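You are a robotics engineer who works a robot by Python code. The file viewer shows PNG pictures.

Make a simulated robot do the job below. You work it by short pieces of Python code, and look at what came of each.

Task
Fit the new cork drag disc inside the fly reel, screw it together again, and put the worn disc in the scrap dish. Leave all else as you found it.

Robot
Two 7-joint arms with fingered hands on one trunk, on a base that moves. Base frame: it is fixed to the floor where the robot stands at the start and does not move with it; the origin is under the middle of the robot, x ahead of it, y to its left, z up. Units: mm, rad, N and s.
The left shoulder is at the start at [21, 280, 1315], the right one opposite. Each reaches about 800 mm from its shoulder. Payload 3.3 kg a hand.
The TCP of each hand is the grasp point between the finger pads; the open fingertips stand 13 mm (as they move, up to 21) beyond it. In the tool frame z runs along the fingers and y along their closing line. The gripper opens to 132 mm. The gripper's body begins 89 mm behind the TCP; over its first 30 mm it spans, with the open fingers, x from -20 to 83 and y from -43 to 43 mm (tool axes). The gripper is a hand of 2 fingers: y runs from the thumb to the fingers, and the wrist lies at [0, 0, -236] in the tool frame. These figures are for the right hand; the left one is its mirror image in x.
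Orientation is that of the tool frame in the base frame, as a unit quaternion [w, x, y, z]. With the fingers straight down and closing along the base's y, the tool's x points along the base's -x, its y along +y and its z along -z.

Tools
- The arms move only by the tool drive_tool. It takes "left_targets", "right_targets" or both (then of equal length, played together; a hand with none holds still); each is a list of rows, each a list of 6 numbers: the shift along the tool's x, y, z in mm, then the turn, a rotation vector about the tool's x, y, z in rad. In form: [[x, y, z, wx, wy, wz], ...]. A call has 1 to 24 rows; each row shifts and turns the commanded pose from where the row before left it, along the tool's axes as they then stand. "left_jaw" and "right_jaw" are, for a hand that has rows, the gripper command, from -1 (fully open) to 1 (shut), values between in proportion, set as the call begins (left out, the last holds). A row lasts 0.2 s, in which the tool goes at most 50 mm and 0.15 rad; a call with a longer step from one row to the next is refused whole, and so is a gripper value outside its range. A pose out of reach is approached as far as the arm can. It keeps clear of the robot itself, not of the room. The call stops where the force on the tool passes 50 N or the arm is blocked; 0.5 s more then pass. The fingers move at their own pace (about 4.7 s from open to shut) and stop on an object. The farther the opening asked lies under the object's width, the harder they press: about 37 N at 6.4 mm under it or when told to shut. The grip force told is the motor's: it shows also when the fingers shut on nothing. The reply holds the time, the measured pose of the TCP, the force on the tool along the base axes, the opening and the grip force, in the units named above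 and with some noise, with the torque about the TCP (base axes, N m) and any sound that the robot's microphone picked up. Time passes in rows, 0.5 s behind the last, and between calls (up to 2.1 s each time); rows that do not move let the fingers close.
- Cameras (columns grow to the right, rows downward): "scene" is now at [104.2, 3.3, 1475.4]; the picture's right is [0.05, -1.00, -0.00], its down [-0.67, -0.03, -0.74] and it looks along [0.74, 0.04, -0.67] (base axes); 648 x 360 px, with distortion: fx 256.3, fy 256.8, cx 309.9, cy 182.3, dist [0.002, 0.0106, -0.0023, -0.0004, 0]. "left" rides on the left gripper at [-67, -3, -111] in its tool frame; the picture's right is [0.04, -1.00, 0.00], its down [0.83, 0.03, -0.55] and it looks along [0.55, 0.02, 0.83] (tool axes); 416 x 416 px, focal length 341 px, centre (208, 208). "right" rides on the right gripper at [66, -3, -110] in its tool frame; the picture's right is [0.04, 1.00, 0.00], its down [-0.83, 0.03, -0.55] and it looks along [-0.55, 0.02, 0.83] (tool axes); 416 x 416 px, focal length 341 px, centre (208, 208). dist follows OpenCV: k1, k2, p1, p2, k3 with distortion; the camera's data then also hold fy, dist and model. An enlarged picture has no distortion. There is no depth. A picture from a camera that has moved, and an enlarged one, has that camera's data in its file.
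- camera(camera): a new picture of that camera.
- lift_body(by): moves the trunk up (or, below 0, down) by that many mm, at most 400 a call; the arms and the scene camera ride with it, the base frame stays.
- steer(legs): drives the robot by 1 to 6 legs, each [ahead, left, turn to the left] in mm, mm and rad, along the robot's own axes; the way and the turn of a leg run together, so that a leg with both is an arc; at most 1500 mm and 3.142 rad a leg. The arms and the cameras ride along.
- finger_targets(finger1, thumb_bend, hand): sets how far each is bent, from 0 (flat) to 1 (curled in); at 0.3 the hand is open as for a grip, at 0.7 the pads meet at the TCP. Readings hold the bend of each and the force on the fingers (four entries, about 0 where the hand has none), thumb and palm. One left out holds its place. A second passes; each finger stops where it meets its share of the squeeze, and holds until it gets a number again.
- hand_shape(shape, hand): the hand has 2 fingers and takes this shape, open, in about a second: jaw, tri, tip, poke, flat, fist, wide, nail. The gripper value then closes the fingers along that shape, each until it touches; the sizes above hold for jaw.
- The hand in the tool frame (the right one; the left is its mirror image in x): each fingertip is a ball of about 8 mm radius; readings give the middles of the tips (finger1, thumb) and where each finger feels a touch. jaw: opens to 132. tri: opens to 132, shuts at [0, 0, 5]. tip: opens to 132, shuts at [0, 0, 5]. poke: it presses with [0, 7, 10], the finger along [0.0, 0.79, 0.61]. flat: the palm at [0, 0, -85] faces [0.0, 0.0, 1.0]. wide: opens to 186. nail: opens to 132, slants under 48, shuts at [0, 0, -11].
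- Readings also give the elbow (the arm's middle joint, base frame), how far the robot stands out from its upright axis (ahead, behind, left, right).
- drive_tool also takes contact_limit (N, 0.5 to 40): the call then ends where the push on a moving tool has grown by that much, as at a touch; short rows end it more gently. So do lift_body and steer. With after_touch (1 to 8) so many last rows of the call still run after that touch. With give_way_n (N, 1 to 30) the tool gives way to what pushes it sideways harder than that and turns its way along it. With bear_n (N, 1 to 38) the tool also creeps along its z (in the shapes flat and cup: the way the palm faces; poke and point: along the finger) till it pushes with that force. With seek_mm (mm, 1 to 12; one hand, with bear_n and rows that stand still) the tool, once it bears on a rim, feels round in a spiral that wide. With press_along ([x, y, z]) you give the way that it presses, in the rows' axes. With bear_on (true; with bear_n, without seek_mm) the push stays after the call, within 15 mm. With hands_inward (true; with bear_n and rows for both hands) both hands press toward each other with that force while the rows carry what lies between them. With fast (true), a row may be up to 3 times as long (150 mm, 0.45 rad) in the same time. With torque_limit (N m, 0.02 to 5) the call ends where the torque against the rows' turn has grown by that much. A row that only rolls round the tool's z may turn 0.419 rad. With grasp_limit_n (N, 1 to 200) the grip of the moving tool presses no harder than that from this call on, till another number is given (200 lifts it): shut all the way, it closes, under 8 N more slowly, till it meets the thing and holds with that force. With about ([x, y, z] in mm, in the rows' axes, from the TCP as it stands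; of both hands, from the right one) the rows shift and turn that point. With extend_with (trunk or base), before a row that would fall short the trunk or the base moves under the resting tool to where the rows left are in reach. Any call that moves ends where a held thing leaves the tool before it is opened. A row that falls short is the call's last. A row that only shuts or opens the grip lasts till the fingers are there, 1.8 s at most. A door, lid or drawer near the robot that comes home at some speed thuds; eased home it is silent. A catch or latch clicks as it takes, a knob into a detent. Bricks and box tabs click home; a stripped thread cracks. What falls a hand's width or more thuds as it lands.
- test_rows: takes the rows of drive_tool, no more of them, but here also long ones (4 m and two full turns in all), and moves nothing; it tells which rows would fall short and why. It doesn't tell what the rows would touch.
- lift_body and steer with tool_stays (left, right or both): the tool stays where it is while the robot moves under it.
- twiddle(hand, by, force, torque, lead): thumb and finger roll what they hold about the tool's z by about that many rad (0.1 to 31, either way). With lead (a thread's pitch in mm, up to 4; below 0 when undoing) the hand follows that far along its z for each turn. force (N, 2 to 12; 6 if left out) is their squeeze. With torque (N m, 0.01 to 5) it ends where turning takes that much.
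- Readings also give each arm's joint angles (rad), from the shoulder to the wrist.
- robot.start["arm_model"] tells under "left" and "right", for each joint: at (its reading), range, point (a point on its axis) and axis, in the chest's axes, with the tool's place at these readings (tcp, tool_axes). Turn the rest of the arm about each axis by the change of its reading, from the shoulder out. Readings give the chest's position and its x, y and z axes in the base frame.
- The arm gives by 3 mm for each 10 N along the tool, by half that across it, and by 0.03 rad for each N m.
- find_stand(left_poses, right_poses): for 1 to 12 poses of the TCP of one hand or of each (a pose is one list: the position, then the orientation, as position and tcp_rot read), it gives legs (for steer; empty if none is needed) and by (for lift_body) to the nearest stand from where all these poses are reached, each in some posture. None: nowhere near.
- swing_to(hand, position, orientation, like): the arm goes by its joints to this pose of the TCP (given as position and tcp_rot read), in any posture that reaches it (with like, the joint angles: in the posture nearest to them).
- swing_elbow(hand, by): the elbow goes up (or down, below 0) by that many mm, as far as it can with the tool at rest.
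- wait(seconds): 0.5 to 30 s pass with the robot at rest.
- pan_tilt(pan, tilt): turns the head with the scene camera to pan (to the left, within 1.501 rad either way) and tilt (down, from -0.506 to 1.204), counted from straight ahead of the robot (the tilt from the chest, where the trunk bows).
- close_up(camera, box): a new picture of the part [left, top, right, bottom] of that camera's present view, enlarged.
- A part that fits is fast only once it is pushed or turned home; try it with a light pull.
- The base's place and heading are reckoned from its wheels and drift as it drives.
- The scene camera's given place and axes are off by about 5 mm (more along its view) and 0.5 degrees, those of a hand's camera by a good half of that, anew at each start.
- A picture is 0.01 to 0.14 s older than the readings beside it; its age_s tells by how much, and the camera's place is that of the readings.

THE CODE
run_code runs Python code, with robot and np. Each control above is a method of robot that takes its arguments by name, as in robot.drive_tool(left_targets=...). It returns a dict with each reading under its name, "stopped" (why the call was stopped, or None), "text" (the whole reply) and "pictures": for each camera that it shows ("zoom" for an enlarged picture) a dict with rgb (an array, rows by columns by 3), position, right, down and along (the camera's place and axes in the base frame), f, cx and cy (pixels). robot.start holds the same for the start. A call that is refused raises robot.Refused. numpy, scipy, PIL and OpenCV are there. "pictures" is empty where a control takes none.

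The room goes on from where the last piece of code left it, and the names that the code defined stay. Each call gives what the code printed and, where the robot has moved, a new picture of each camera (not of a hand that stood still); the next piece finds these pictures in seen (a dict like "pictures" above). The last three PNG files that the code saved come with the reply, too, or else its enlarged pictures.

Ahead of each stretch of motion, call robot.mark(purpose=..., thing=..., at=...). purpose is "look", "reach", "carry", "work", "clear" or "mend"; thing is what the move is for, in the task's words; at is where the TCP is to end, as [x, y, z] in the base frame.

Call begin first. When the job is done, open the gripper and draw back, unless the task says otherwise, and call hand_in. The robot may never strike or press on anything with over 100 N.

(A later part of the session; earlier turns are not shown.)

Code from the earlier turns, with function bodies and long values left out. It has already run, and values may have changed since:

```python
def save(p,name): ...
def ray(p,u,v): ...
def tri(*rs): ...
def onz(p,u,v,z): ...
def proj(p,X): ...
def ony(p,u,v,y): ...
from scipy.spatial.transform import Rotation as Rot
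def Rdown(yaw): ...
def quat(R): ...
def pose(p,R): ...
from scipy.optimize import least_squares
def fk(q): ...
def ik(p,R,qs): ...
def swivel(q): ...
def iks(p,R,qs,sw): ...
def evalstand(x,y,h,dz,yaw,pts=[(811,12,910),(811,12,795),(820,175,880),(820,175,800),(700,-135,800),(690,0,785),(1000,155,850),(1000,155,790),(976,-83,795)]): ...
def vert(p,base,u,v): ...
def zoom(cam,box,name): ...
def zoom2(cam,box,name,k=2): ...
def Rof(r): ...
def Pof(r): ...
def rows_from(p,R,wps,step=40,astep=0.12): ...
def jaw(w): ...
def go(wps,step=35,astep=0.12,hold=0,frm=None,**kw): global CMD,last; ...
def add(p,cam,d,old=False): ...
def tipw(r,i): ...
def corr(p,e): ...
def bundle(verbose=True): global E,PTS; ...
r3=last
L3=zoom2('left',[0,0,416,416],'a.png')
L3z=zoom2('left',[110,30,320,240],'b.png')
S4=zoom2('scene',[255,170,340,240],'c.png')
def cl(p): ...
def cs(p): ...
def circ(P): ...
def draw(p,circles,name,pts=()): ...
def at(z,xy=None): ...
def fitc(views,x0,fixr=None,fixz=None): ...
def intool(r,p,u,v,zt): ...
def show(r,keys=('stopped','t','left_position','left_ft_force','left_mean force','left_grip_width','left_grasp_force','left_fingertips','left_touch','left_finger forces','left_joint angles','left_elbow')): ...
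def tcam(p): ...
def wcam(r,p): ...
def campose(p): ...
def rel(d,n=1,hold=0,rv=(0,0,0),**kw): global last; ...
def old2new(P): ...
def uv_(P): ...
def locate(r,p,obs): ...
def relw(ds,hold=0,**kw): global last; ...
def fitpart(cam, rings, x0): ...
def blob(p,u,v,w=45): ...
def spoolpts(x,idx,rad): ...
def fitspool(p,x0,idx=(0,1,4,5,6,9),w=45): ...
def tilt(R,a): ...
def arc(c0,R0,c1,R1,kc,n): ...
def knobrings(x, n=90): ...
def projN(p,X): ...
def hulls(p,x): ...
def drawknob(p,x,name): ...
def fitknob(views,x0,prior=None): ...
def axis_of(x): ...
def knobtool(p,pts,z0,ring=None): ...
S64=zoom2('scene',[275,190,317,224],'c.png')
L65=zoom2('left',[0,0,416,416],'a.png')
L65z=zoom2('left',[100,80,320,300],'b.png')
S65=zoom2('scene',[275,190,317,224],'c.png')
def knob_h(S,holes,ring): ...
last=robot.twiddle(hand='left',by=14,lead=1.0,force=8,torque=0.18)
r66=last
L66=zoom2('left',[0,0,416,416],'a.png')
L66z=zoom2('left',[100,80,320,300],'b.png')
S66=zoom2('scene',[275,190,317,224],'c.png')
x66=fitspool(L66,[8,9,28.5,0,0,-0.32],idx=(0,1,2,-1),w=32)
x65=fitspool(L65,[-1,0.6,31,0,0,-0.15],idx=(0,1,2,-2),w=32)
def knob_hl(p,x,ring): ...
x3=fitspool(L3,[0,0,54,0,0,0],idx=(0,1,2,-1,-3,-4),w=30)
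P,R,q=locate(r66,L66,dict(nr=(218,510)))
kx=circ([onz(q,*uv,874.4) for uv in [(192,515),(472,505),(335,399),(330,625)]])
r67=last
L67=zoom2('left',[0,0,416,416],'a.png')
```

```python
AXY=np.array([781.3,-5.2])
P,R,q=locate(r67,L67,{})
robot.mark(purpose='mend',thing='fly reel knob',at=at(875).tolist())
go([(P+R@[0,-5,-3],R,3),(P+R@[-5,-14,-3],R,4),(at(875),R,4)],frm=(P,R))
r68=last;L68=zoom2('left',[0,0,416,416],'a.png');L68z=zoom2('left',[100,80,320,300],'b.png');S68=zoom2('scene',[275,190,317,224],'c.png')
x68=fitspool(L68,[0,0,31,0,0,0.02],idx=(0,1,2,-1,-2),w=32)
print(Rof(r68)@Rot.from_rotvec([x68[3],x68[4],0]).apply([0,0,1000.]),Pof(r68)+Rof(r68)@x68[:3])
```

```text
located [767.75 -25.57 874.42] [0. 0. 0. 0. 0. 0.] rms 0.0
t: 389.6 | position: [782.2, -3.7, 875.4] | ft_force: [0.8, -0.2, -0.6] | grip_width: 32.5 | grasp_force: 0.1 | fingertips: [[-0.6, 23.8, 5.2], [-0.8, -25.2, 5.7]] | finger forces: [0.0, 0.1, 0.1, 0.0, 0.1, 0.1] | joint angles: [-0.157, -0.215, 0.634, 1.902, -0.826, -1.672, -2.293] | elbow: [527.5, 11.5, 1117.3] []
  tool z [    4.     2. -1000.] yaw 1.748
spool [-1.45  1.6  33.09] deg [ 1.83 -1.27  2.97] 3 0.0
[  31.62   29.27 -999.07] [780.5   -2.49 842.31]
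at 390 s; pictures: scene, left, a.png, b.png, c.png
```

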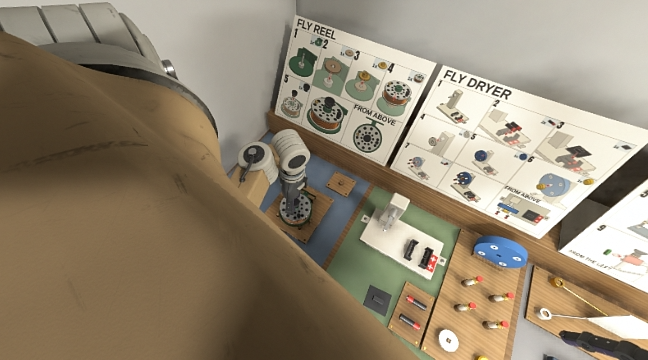

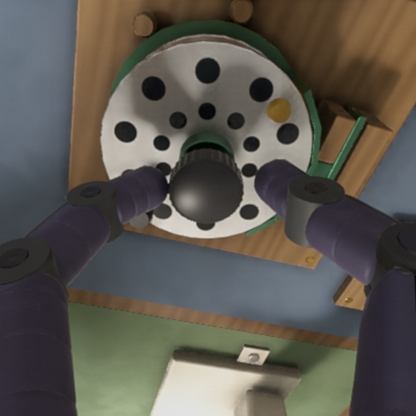

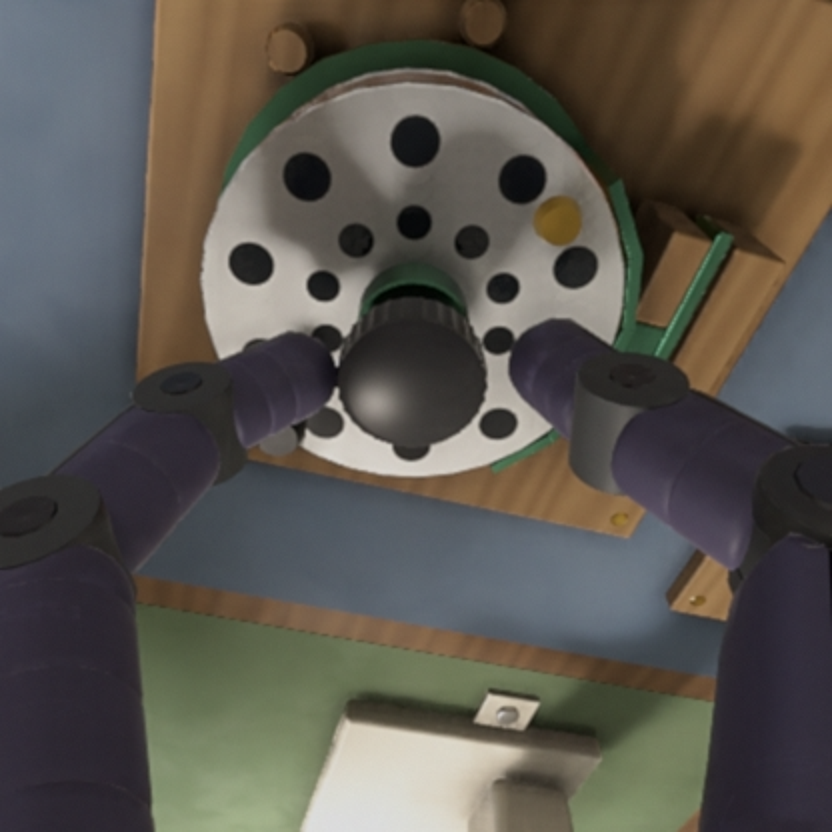

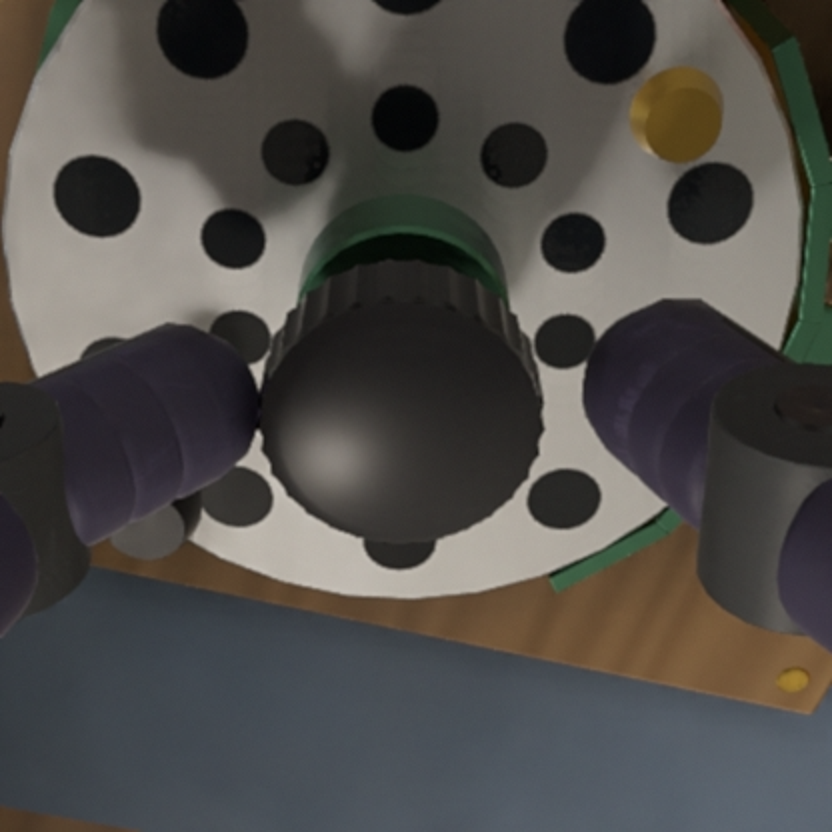

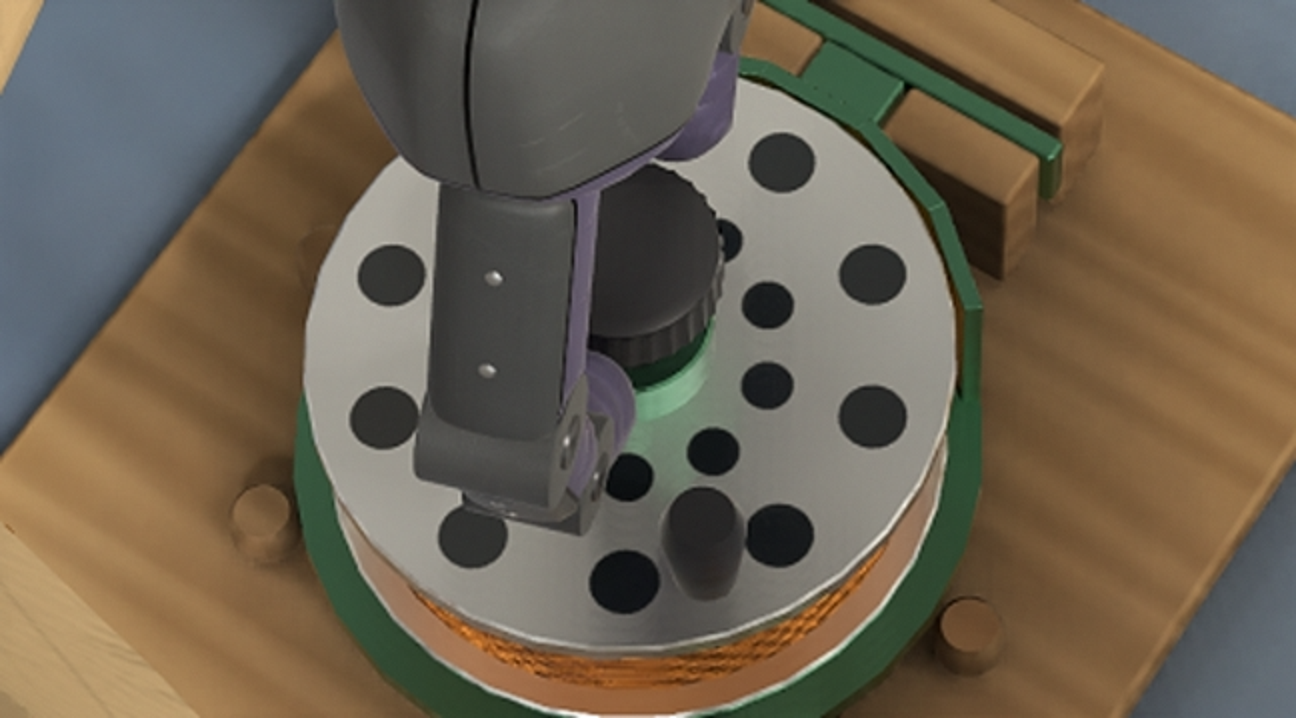

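```python
robot.mark(purpose='work',thing='fly reel knob',at=at(875).tolist())
rel((-0.6,1.9,0.4),1)
rel((0,0,0),4,left_jaw=1.0,grasp_limit_n=14);print(last['left_moment'])
S69=zoom2('scene',[283,192,311,214],'a.png')
rel((0,0,0),12,rv=(0,0,0.48),torque_limit=0.2);print(last['left_moment']);print(last['text'][-150:])
r70=last;L70z=zoom2('left',[100,80,320,300],'b.png');S70=zoom2('scene',[283,192,311,214],'c.png')
```

```text
t: 390.4 | position: [779.0, -4.6, 875.8] | ft_force: [-0.3, 0.3, -0.1] | grip_width: 32.5 | grasp_force: 0.0 | fingertips: [[-0.6, 23.8, 5.2], [-0.8, -25.2, 5.7]] | finger forces: [0.0, 0.0, 0.0, 0.1, 0.0, 0.1] | joint angles: [-0.166, -0.216, 0.63, 1.909, -0.827, -1.67, -2.29] | elbow: [522.0, 11.0, 1118.3] []
  tool z [    5.     3. -1000.] yaw 1.748
t: 392.0 | position: [779.2, -4.5, 875.4] | ft_force: [0.9, -0.1, -0.7] | mean force: [0.26, -0.16, 0.12] | grip_width: 21.3 | grasp_force: 13.6 | fingertips: [[0.3, 18.2, 5.0], [0.0, -18.6, 4.3]] | touch: [[0.3, 12.8, 4.6], [0.5, -13.4, 3.8]] | finger forces: [12.8, 0.0, 0.0, 0.1, 13.4, 0.0] | joint angles: [-0.168, -0.216, 0.63, 1.908, -0.827, -1.669, -2.29] | elbow: [523.4, 12.3, 1117.5] []
  tool z [    5.     3. -1000.] yaw 1.748
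[0.02, -0.02, -0.03]
stopped: stopped in row 7 (left hand): the torque grew by the amount asked; the commanded pose is now the measured one | t: 395.0 | position: [779.8, -3.4, 873.7] | ft_force: [2.5, 1.3, -1.3] | grip_width: 22.0 | grasp_force: 14.0 | fingertips: [[0.3, 18.2, 5.0], [-0.2, -19.8, 3.1]] | touch: [[-0.1, 12.5, 4.9], [0.3, -14.3, 4.3]] | finger forces: [12.2, 0.0, 0.0, 0.1, 14.9, 0.0] | joint angles: [-0.141, -0.234, 0.682, 1.897, -0.915, -1.677, -2.496] | elbow: [527.2, 5.1, 1121.2] []
  tool z [    4.    -4. -1000.] yaw 1.504
[0.03, -0.01, 0.11]
017, 1.0]]
head pan, tilt: [0.93, 1.021]
stopped in row 7 (left hand): the torque grew by the amount asked; the commanded pose is now the measured one
at 395 s; pictures: scene, left, a.png, b.png, c.png
```

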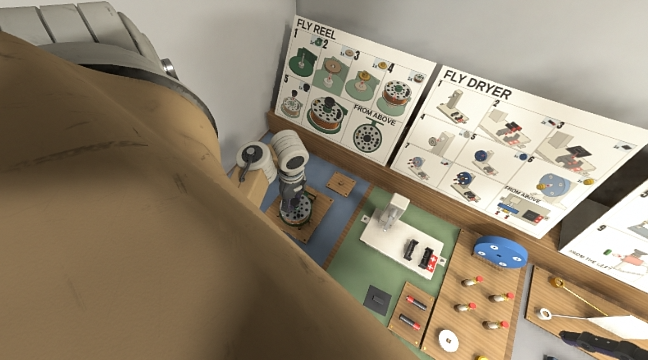

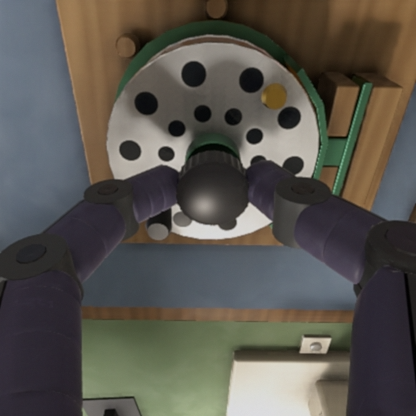

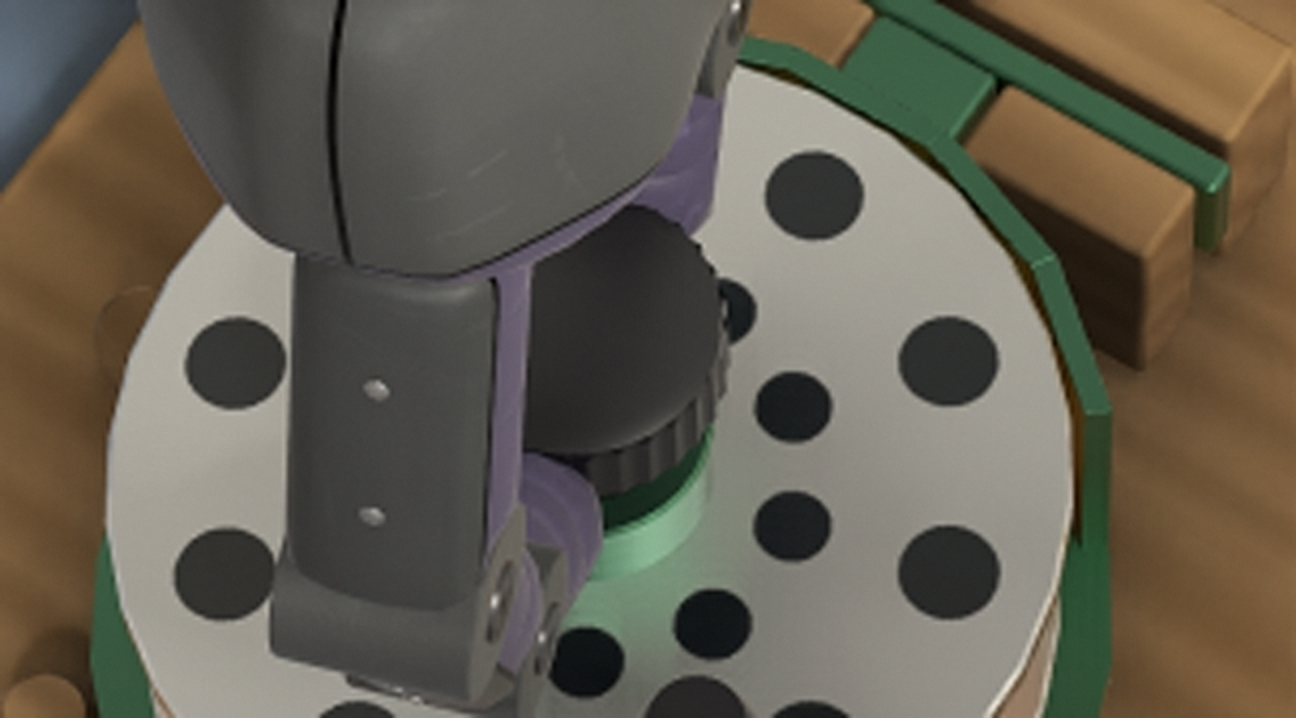

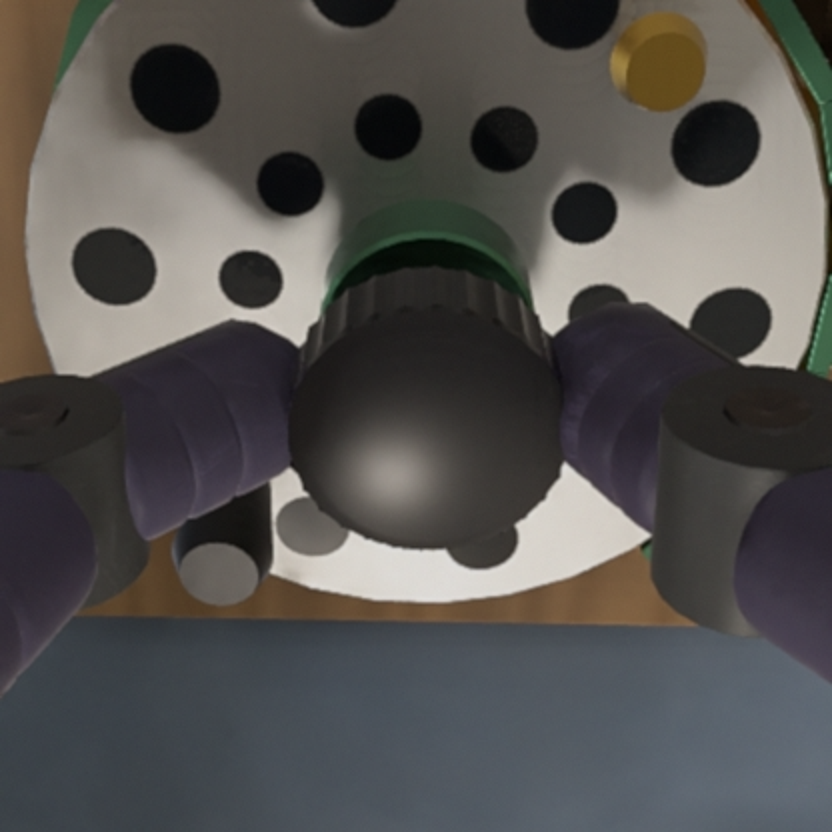

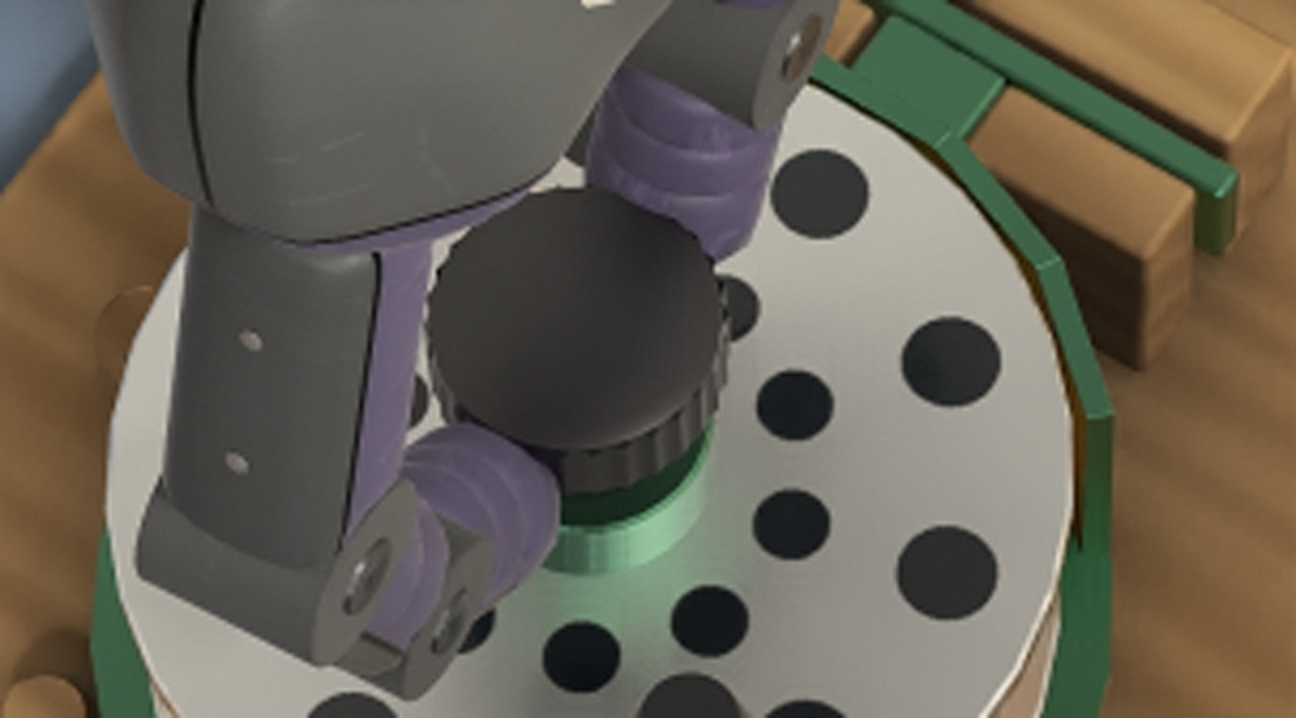

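```python
robot.mark(purpose='clear',thing='fly reel',at=at(925).tolist())
rel((0,0,0),1,left_jaw=jaw(40))
go([(at(915),Rof(last),14)],left_jaw=-1.0,grasp_limit_n=200)
r71=last;L71=zoom2('left',[0,0,416,416],'a.png');L71z=zoom2('left',[105,10,315,220],'b.png');S71=zoom2('scene',[270,188,322,232],'c.png')
```

```text
t: 396.1 | position: [777.5, -4.2, 873.6] | ft_force: [0.2, 0.0, -0.2] | mean force: [0.77, 0.33, 0.19] | grip_width: 39.6 | grasp_force: 0.0 | fingertips: [[-0.1, 28.0, 5.3], [-0.2, -28.8, 4.8]] | finger forces: [0.0, 0.1, 0.0, 0.0, 0.1, 0.0] | joint angles: [-0.14, -0.234, 0.681, 1.897, -0.916, -1.679, -2.499] | elbow: [527.2, 5.1, 1121.2] []
  tool z [    1.    -4. -1000.] yaw 1.501
t: 397.7 | position: [782.3, -4.2, 915.1] | ft_force: [-0.2, -0.3, -0.8] | grip_width: 131.7 | grasp_force: 0.1 | fingertips: [[-0.2, 73.3, 4.7], [-0.2, -74.5, 4.5]] | finger forces: [0.0, 0.0, 0.1, 0.0, 0.0, 0.0] | joint angles: [-0.192, -0.223, 0.513, 2.07, -0.398, -1.805, -2.864] | elbow: [517.5, 9.9, 1120.8] []
  tool z [    3.    -3. -1000.] yaw 1.501
at 398 s; pictures: scene, left, a.png, b.png, c.png
```

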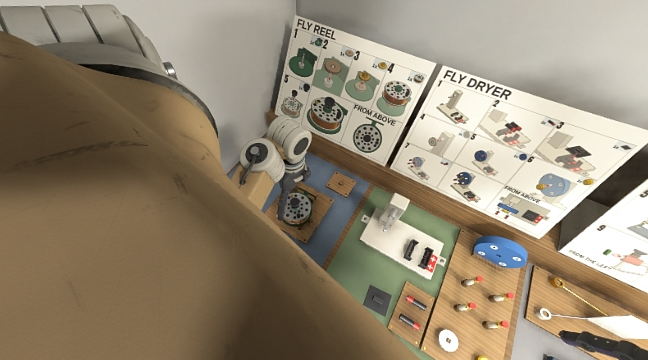

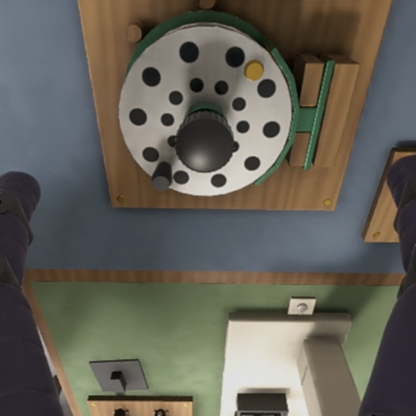

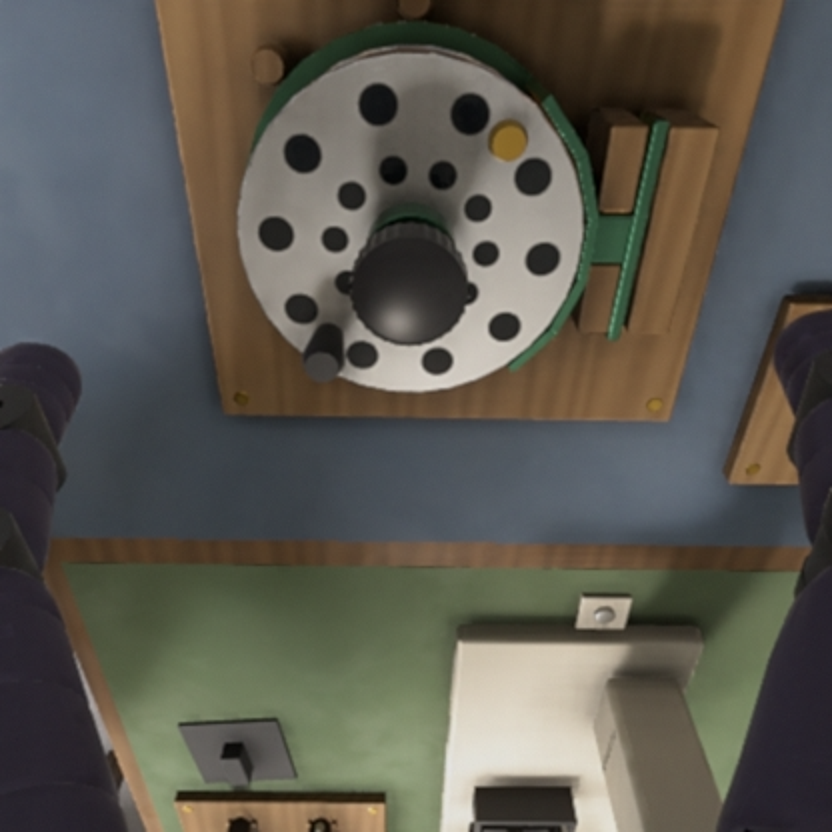

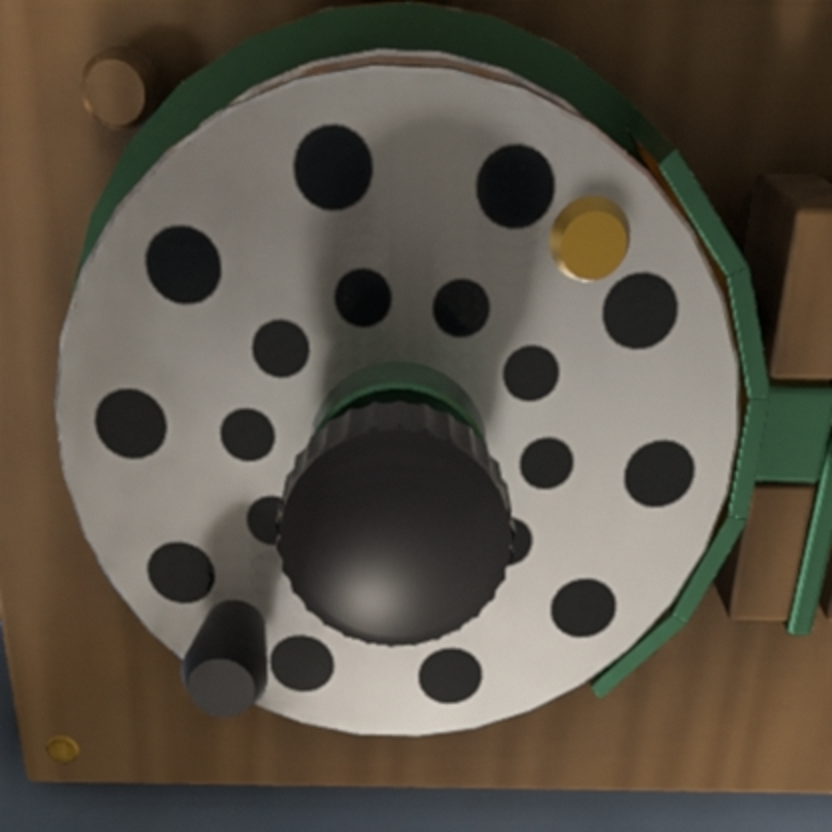

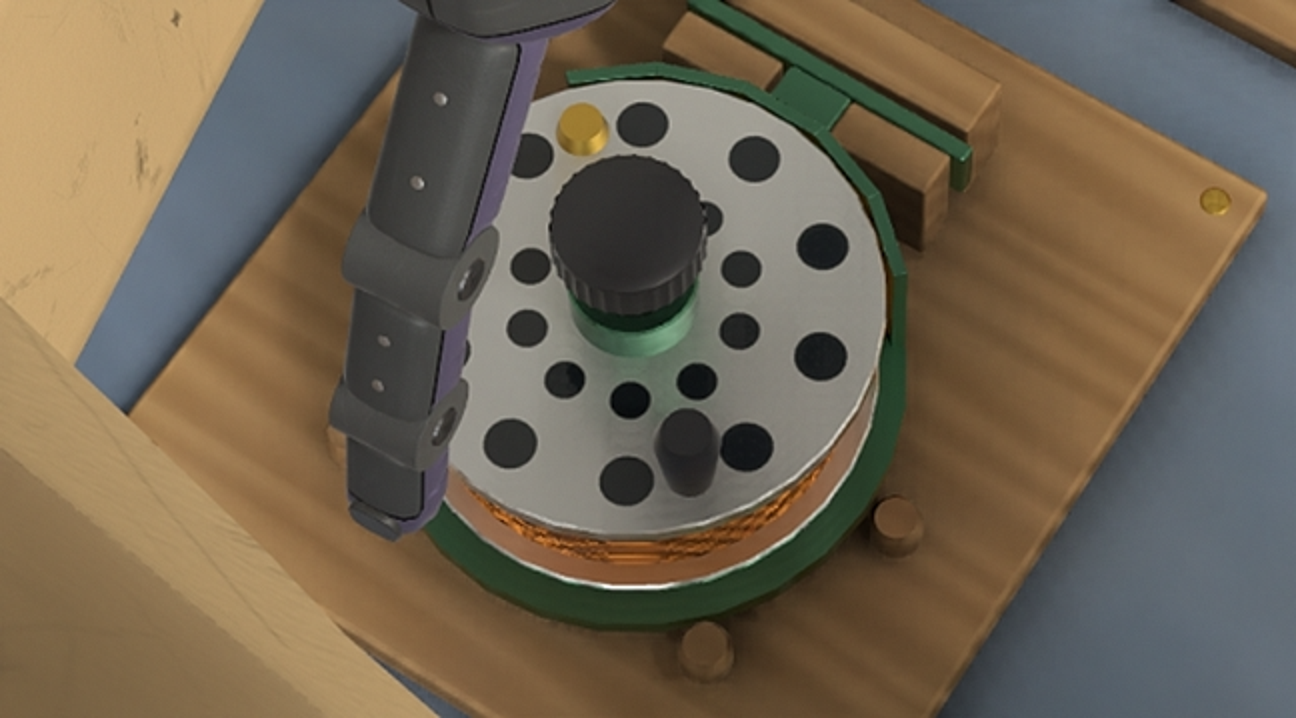

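```python
def fitspool_px(p,obs,x0):
    cam=tcam(p);s=least_squares(lambda x:np.concatenate([proj(cam,P)-uv for uv,P in zip(obs.values(),spoolpts(x,list(obs),35.9))]),np.array(x0,float));print(s.x[:3],np.degrees(s.x[3:]),np.std(s.fun));return s.x
x3=fitspool_px(L3z,{0:(396,105),1:(585,163),2:(687,316),3:(673,486),4:(567,610),5:(414,658),6:(260,620),7:(148,504),8:(122,336),9:(213,177)},[0,0,54,0,0,0])
x71=fitspool_px(L71z,{0:(333,167),1:(515,186),2:(640,311),3:(659,473),4:(583,607),5:(450,675),6:(302,663),7:(180,572),8:(130,423),9:(183,264)},[0,0,70,0,0,-0.2])
for r,p,x,ring in [(r3,L3z,x3,[(281,520),(540,512),(410,632),(410,401)]),(r71,L71z,x71,[(276,538),(515,535),(396,646),(396,429)])]:
    P,R=campose(p);print('axis',R@Rot.from_rotvec([x[3],x[4],0]).apply([0,0,1000.]),(P+Pof(r))/2+R@x[:3],'knob',knob_hl(p,x,ring))
print('scene knob',knob_h(S71,[(642,124),(754,158),(822,246),(820,356),(746,447),(626,481),(509,443)],[(549,225),(708,224),(628,154),(629,292)]))
P,R,q=locate(r71,L71,dict(nr=(240,399),fr=(654,404),dnr=(753,469),tab=(603,616)))
print(P+R@x71[:3])
for a,b in [((533,176),(642,124)),((542,258),(754,158)),((504,326),(822,246)),((437,361),(820,356)),((301,308),(626,481)),((275,233),(509,443))]: print(tri(ray(q,*a),ray(cs(S71),*b)))
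```

```text
[-2.64 -0.99 54.85] [0.27 0.16 0.38] 0.2962686370000633
[-2.88  2.65 70.68] [-0.42 -0.32 -9.7 ] 0.2790939277126766
axis [  -0.12   -5.25 -999.99] [782.04  -3.43 844.01] knob (array([31.02, 13.61]), array([-0.11,  0.38, -0.12, -0.14]))
axis [  -5.57    2.42 -999.98] [780.38  -2.09 844.64] knob (array([31.03, 13.69]), array([ 0.44, -0.11, -0.16, -0.17]))
scene knob (array([781.04,  -3.78]), array([874.68,  13.86]))
located [783.79  -6.34 915.42] [ 1.06 -1.46  0.08 -1.13 -0.92  0.21] rms 1.18
[781.55  -3.6  844.72]
(array([814.47,  10.82, 843.66]), [0.08, 0.08])
(array([816.59, -11.33, 843.74]), [0.03, 0.03])
(array([805.35, -30.59, 843.72]), [0.08, 0.08])
(array([784.95, -39.67, 843.91]), [0.17, 0.17])
(array([748.29, -18.32, 843.51]), [0.1, 0.1])
(array([746.02,   3.95, 843.83]), [0.09, 0.09])
at 398 s; pictures: none, as the robot has not moved
```

```python
for tgt,Rg in [((770,-30,975),Rot.from_rotvec([0,-0.25,0]).as_matrix()@Rdown(2.1)),((782,-4,950),Rdown(2.0))]:
    rows=rows_from(Pof(last),Rof(last),[(np.array(tgt,float),Rg)],step=15)
    t=robot.test_rows(left_targets=rows);print(t['text'])
    if 'every row' in t['text']:
        robot.mark(purpose='clear',thing='fly reel',at=[float(a) for a in tgt])
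        last=robot.drive_tool(left_targets=rows);show(last);break
zoom2('scene',[240,120,460,330],'a.png');
```

```text
every row is in reach
left fingertips at the last pose, as now bent (base frame): [[710.0, -67.0, 955.0], [835.0, 8.0, 987.0]]
t: 399.4 | position: [769.6, -31.1, 976.5] | ft_force: [0.5, -0.2, 0.0] | grip_width: 131.6 | grasp_force: 0.1 | fingertips: [[-0.2, 73.3, 4.7], [0.0, -74.1, 5.1]] | finger forces: [0.0, 0.0, 0.1, 0.1, 0.1, 0.1] | joint angles: [-0.431, -0.087, 0.199, 2.409, -0.407, -1.738, -1.93] | elbow: [474.5, 71.0, 1131.3] []
  tool z [ 248.    1. -969.] yaw 2.083
at 399 s; pictures: scene, left, a.png
```

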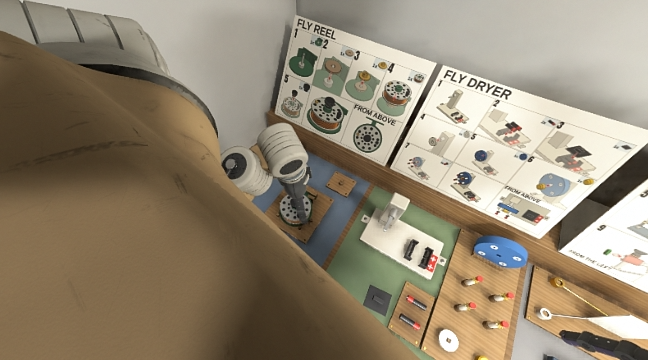

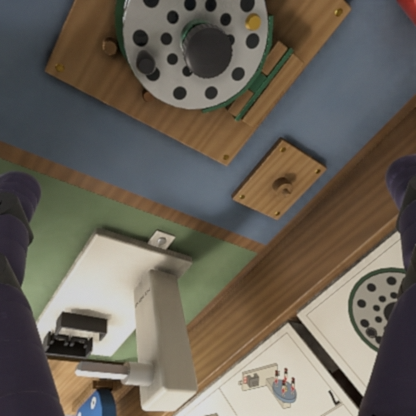

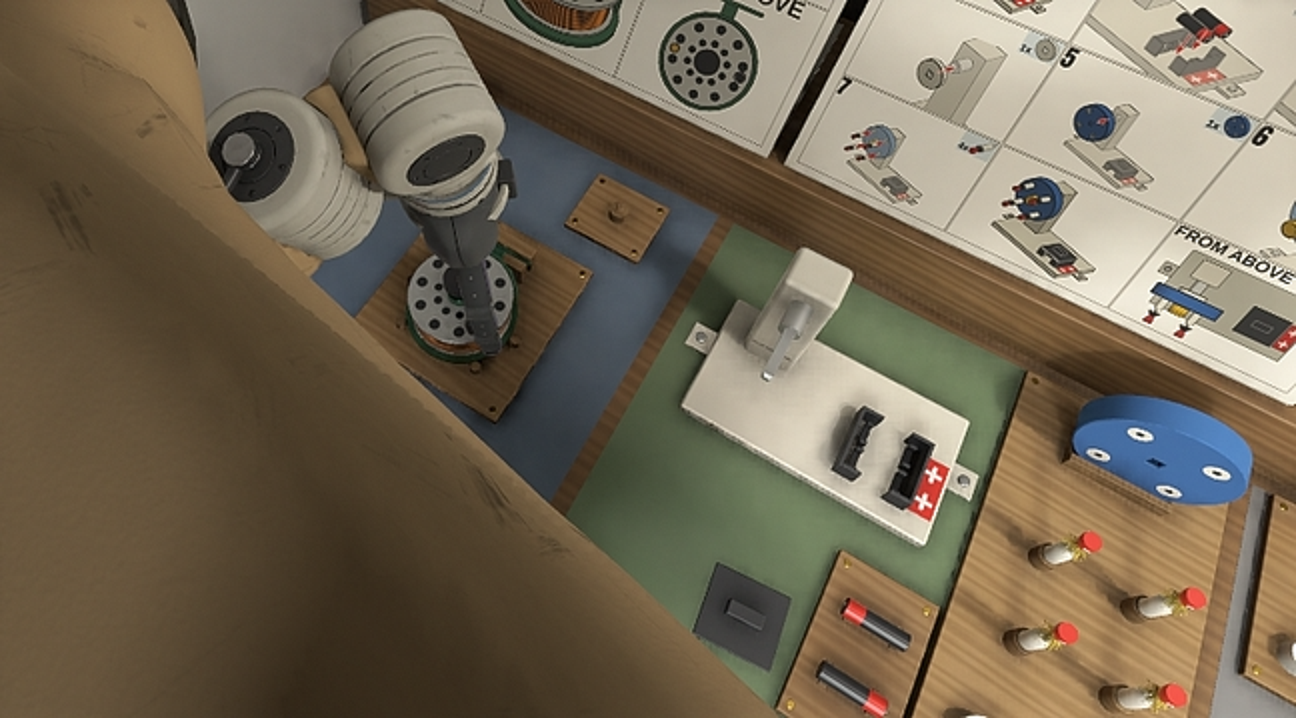

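Request:
hand_in()

```text
Handed in.
```

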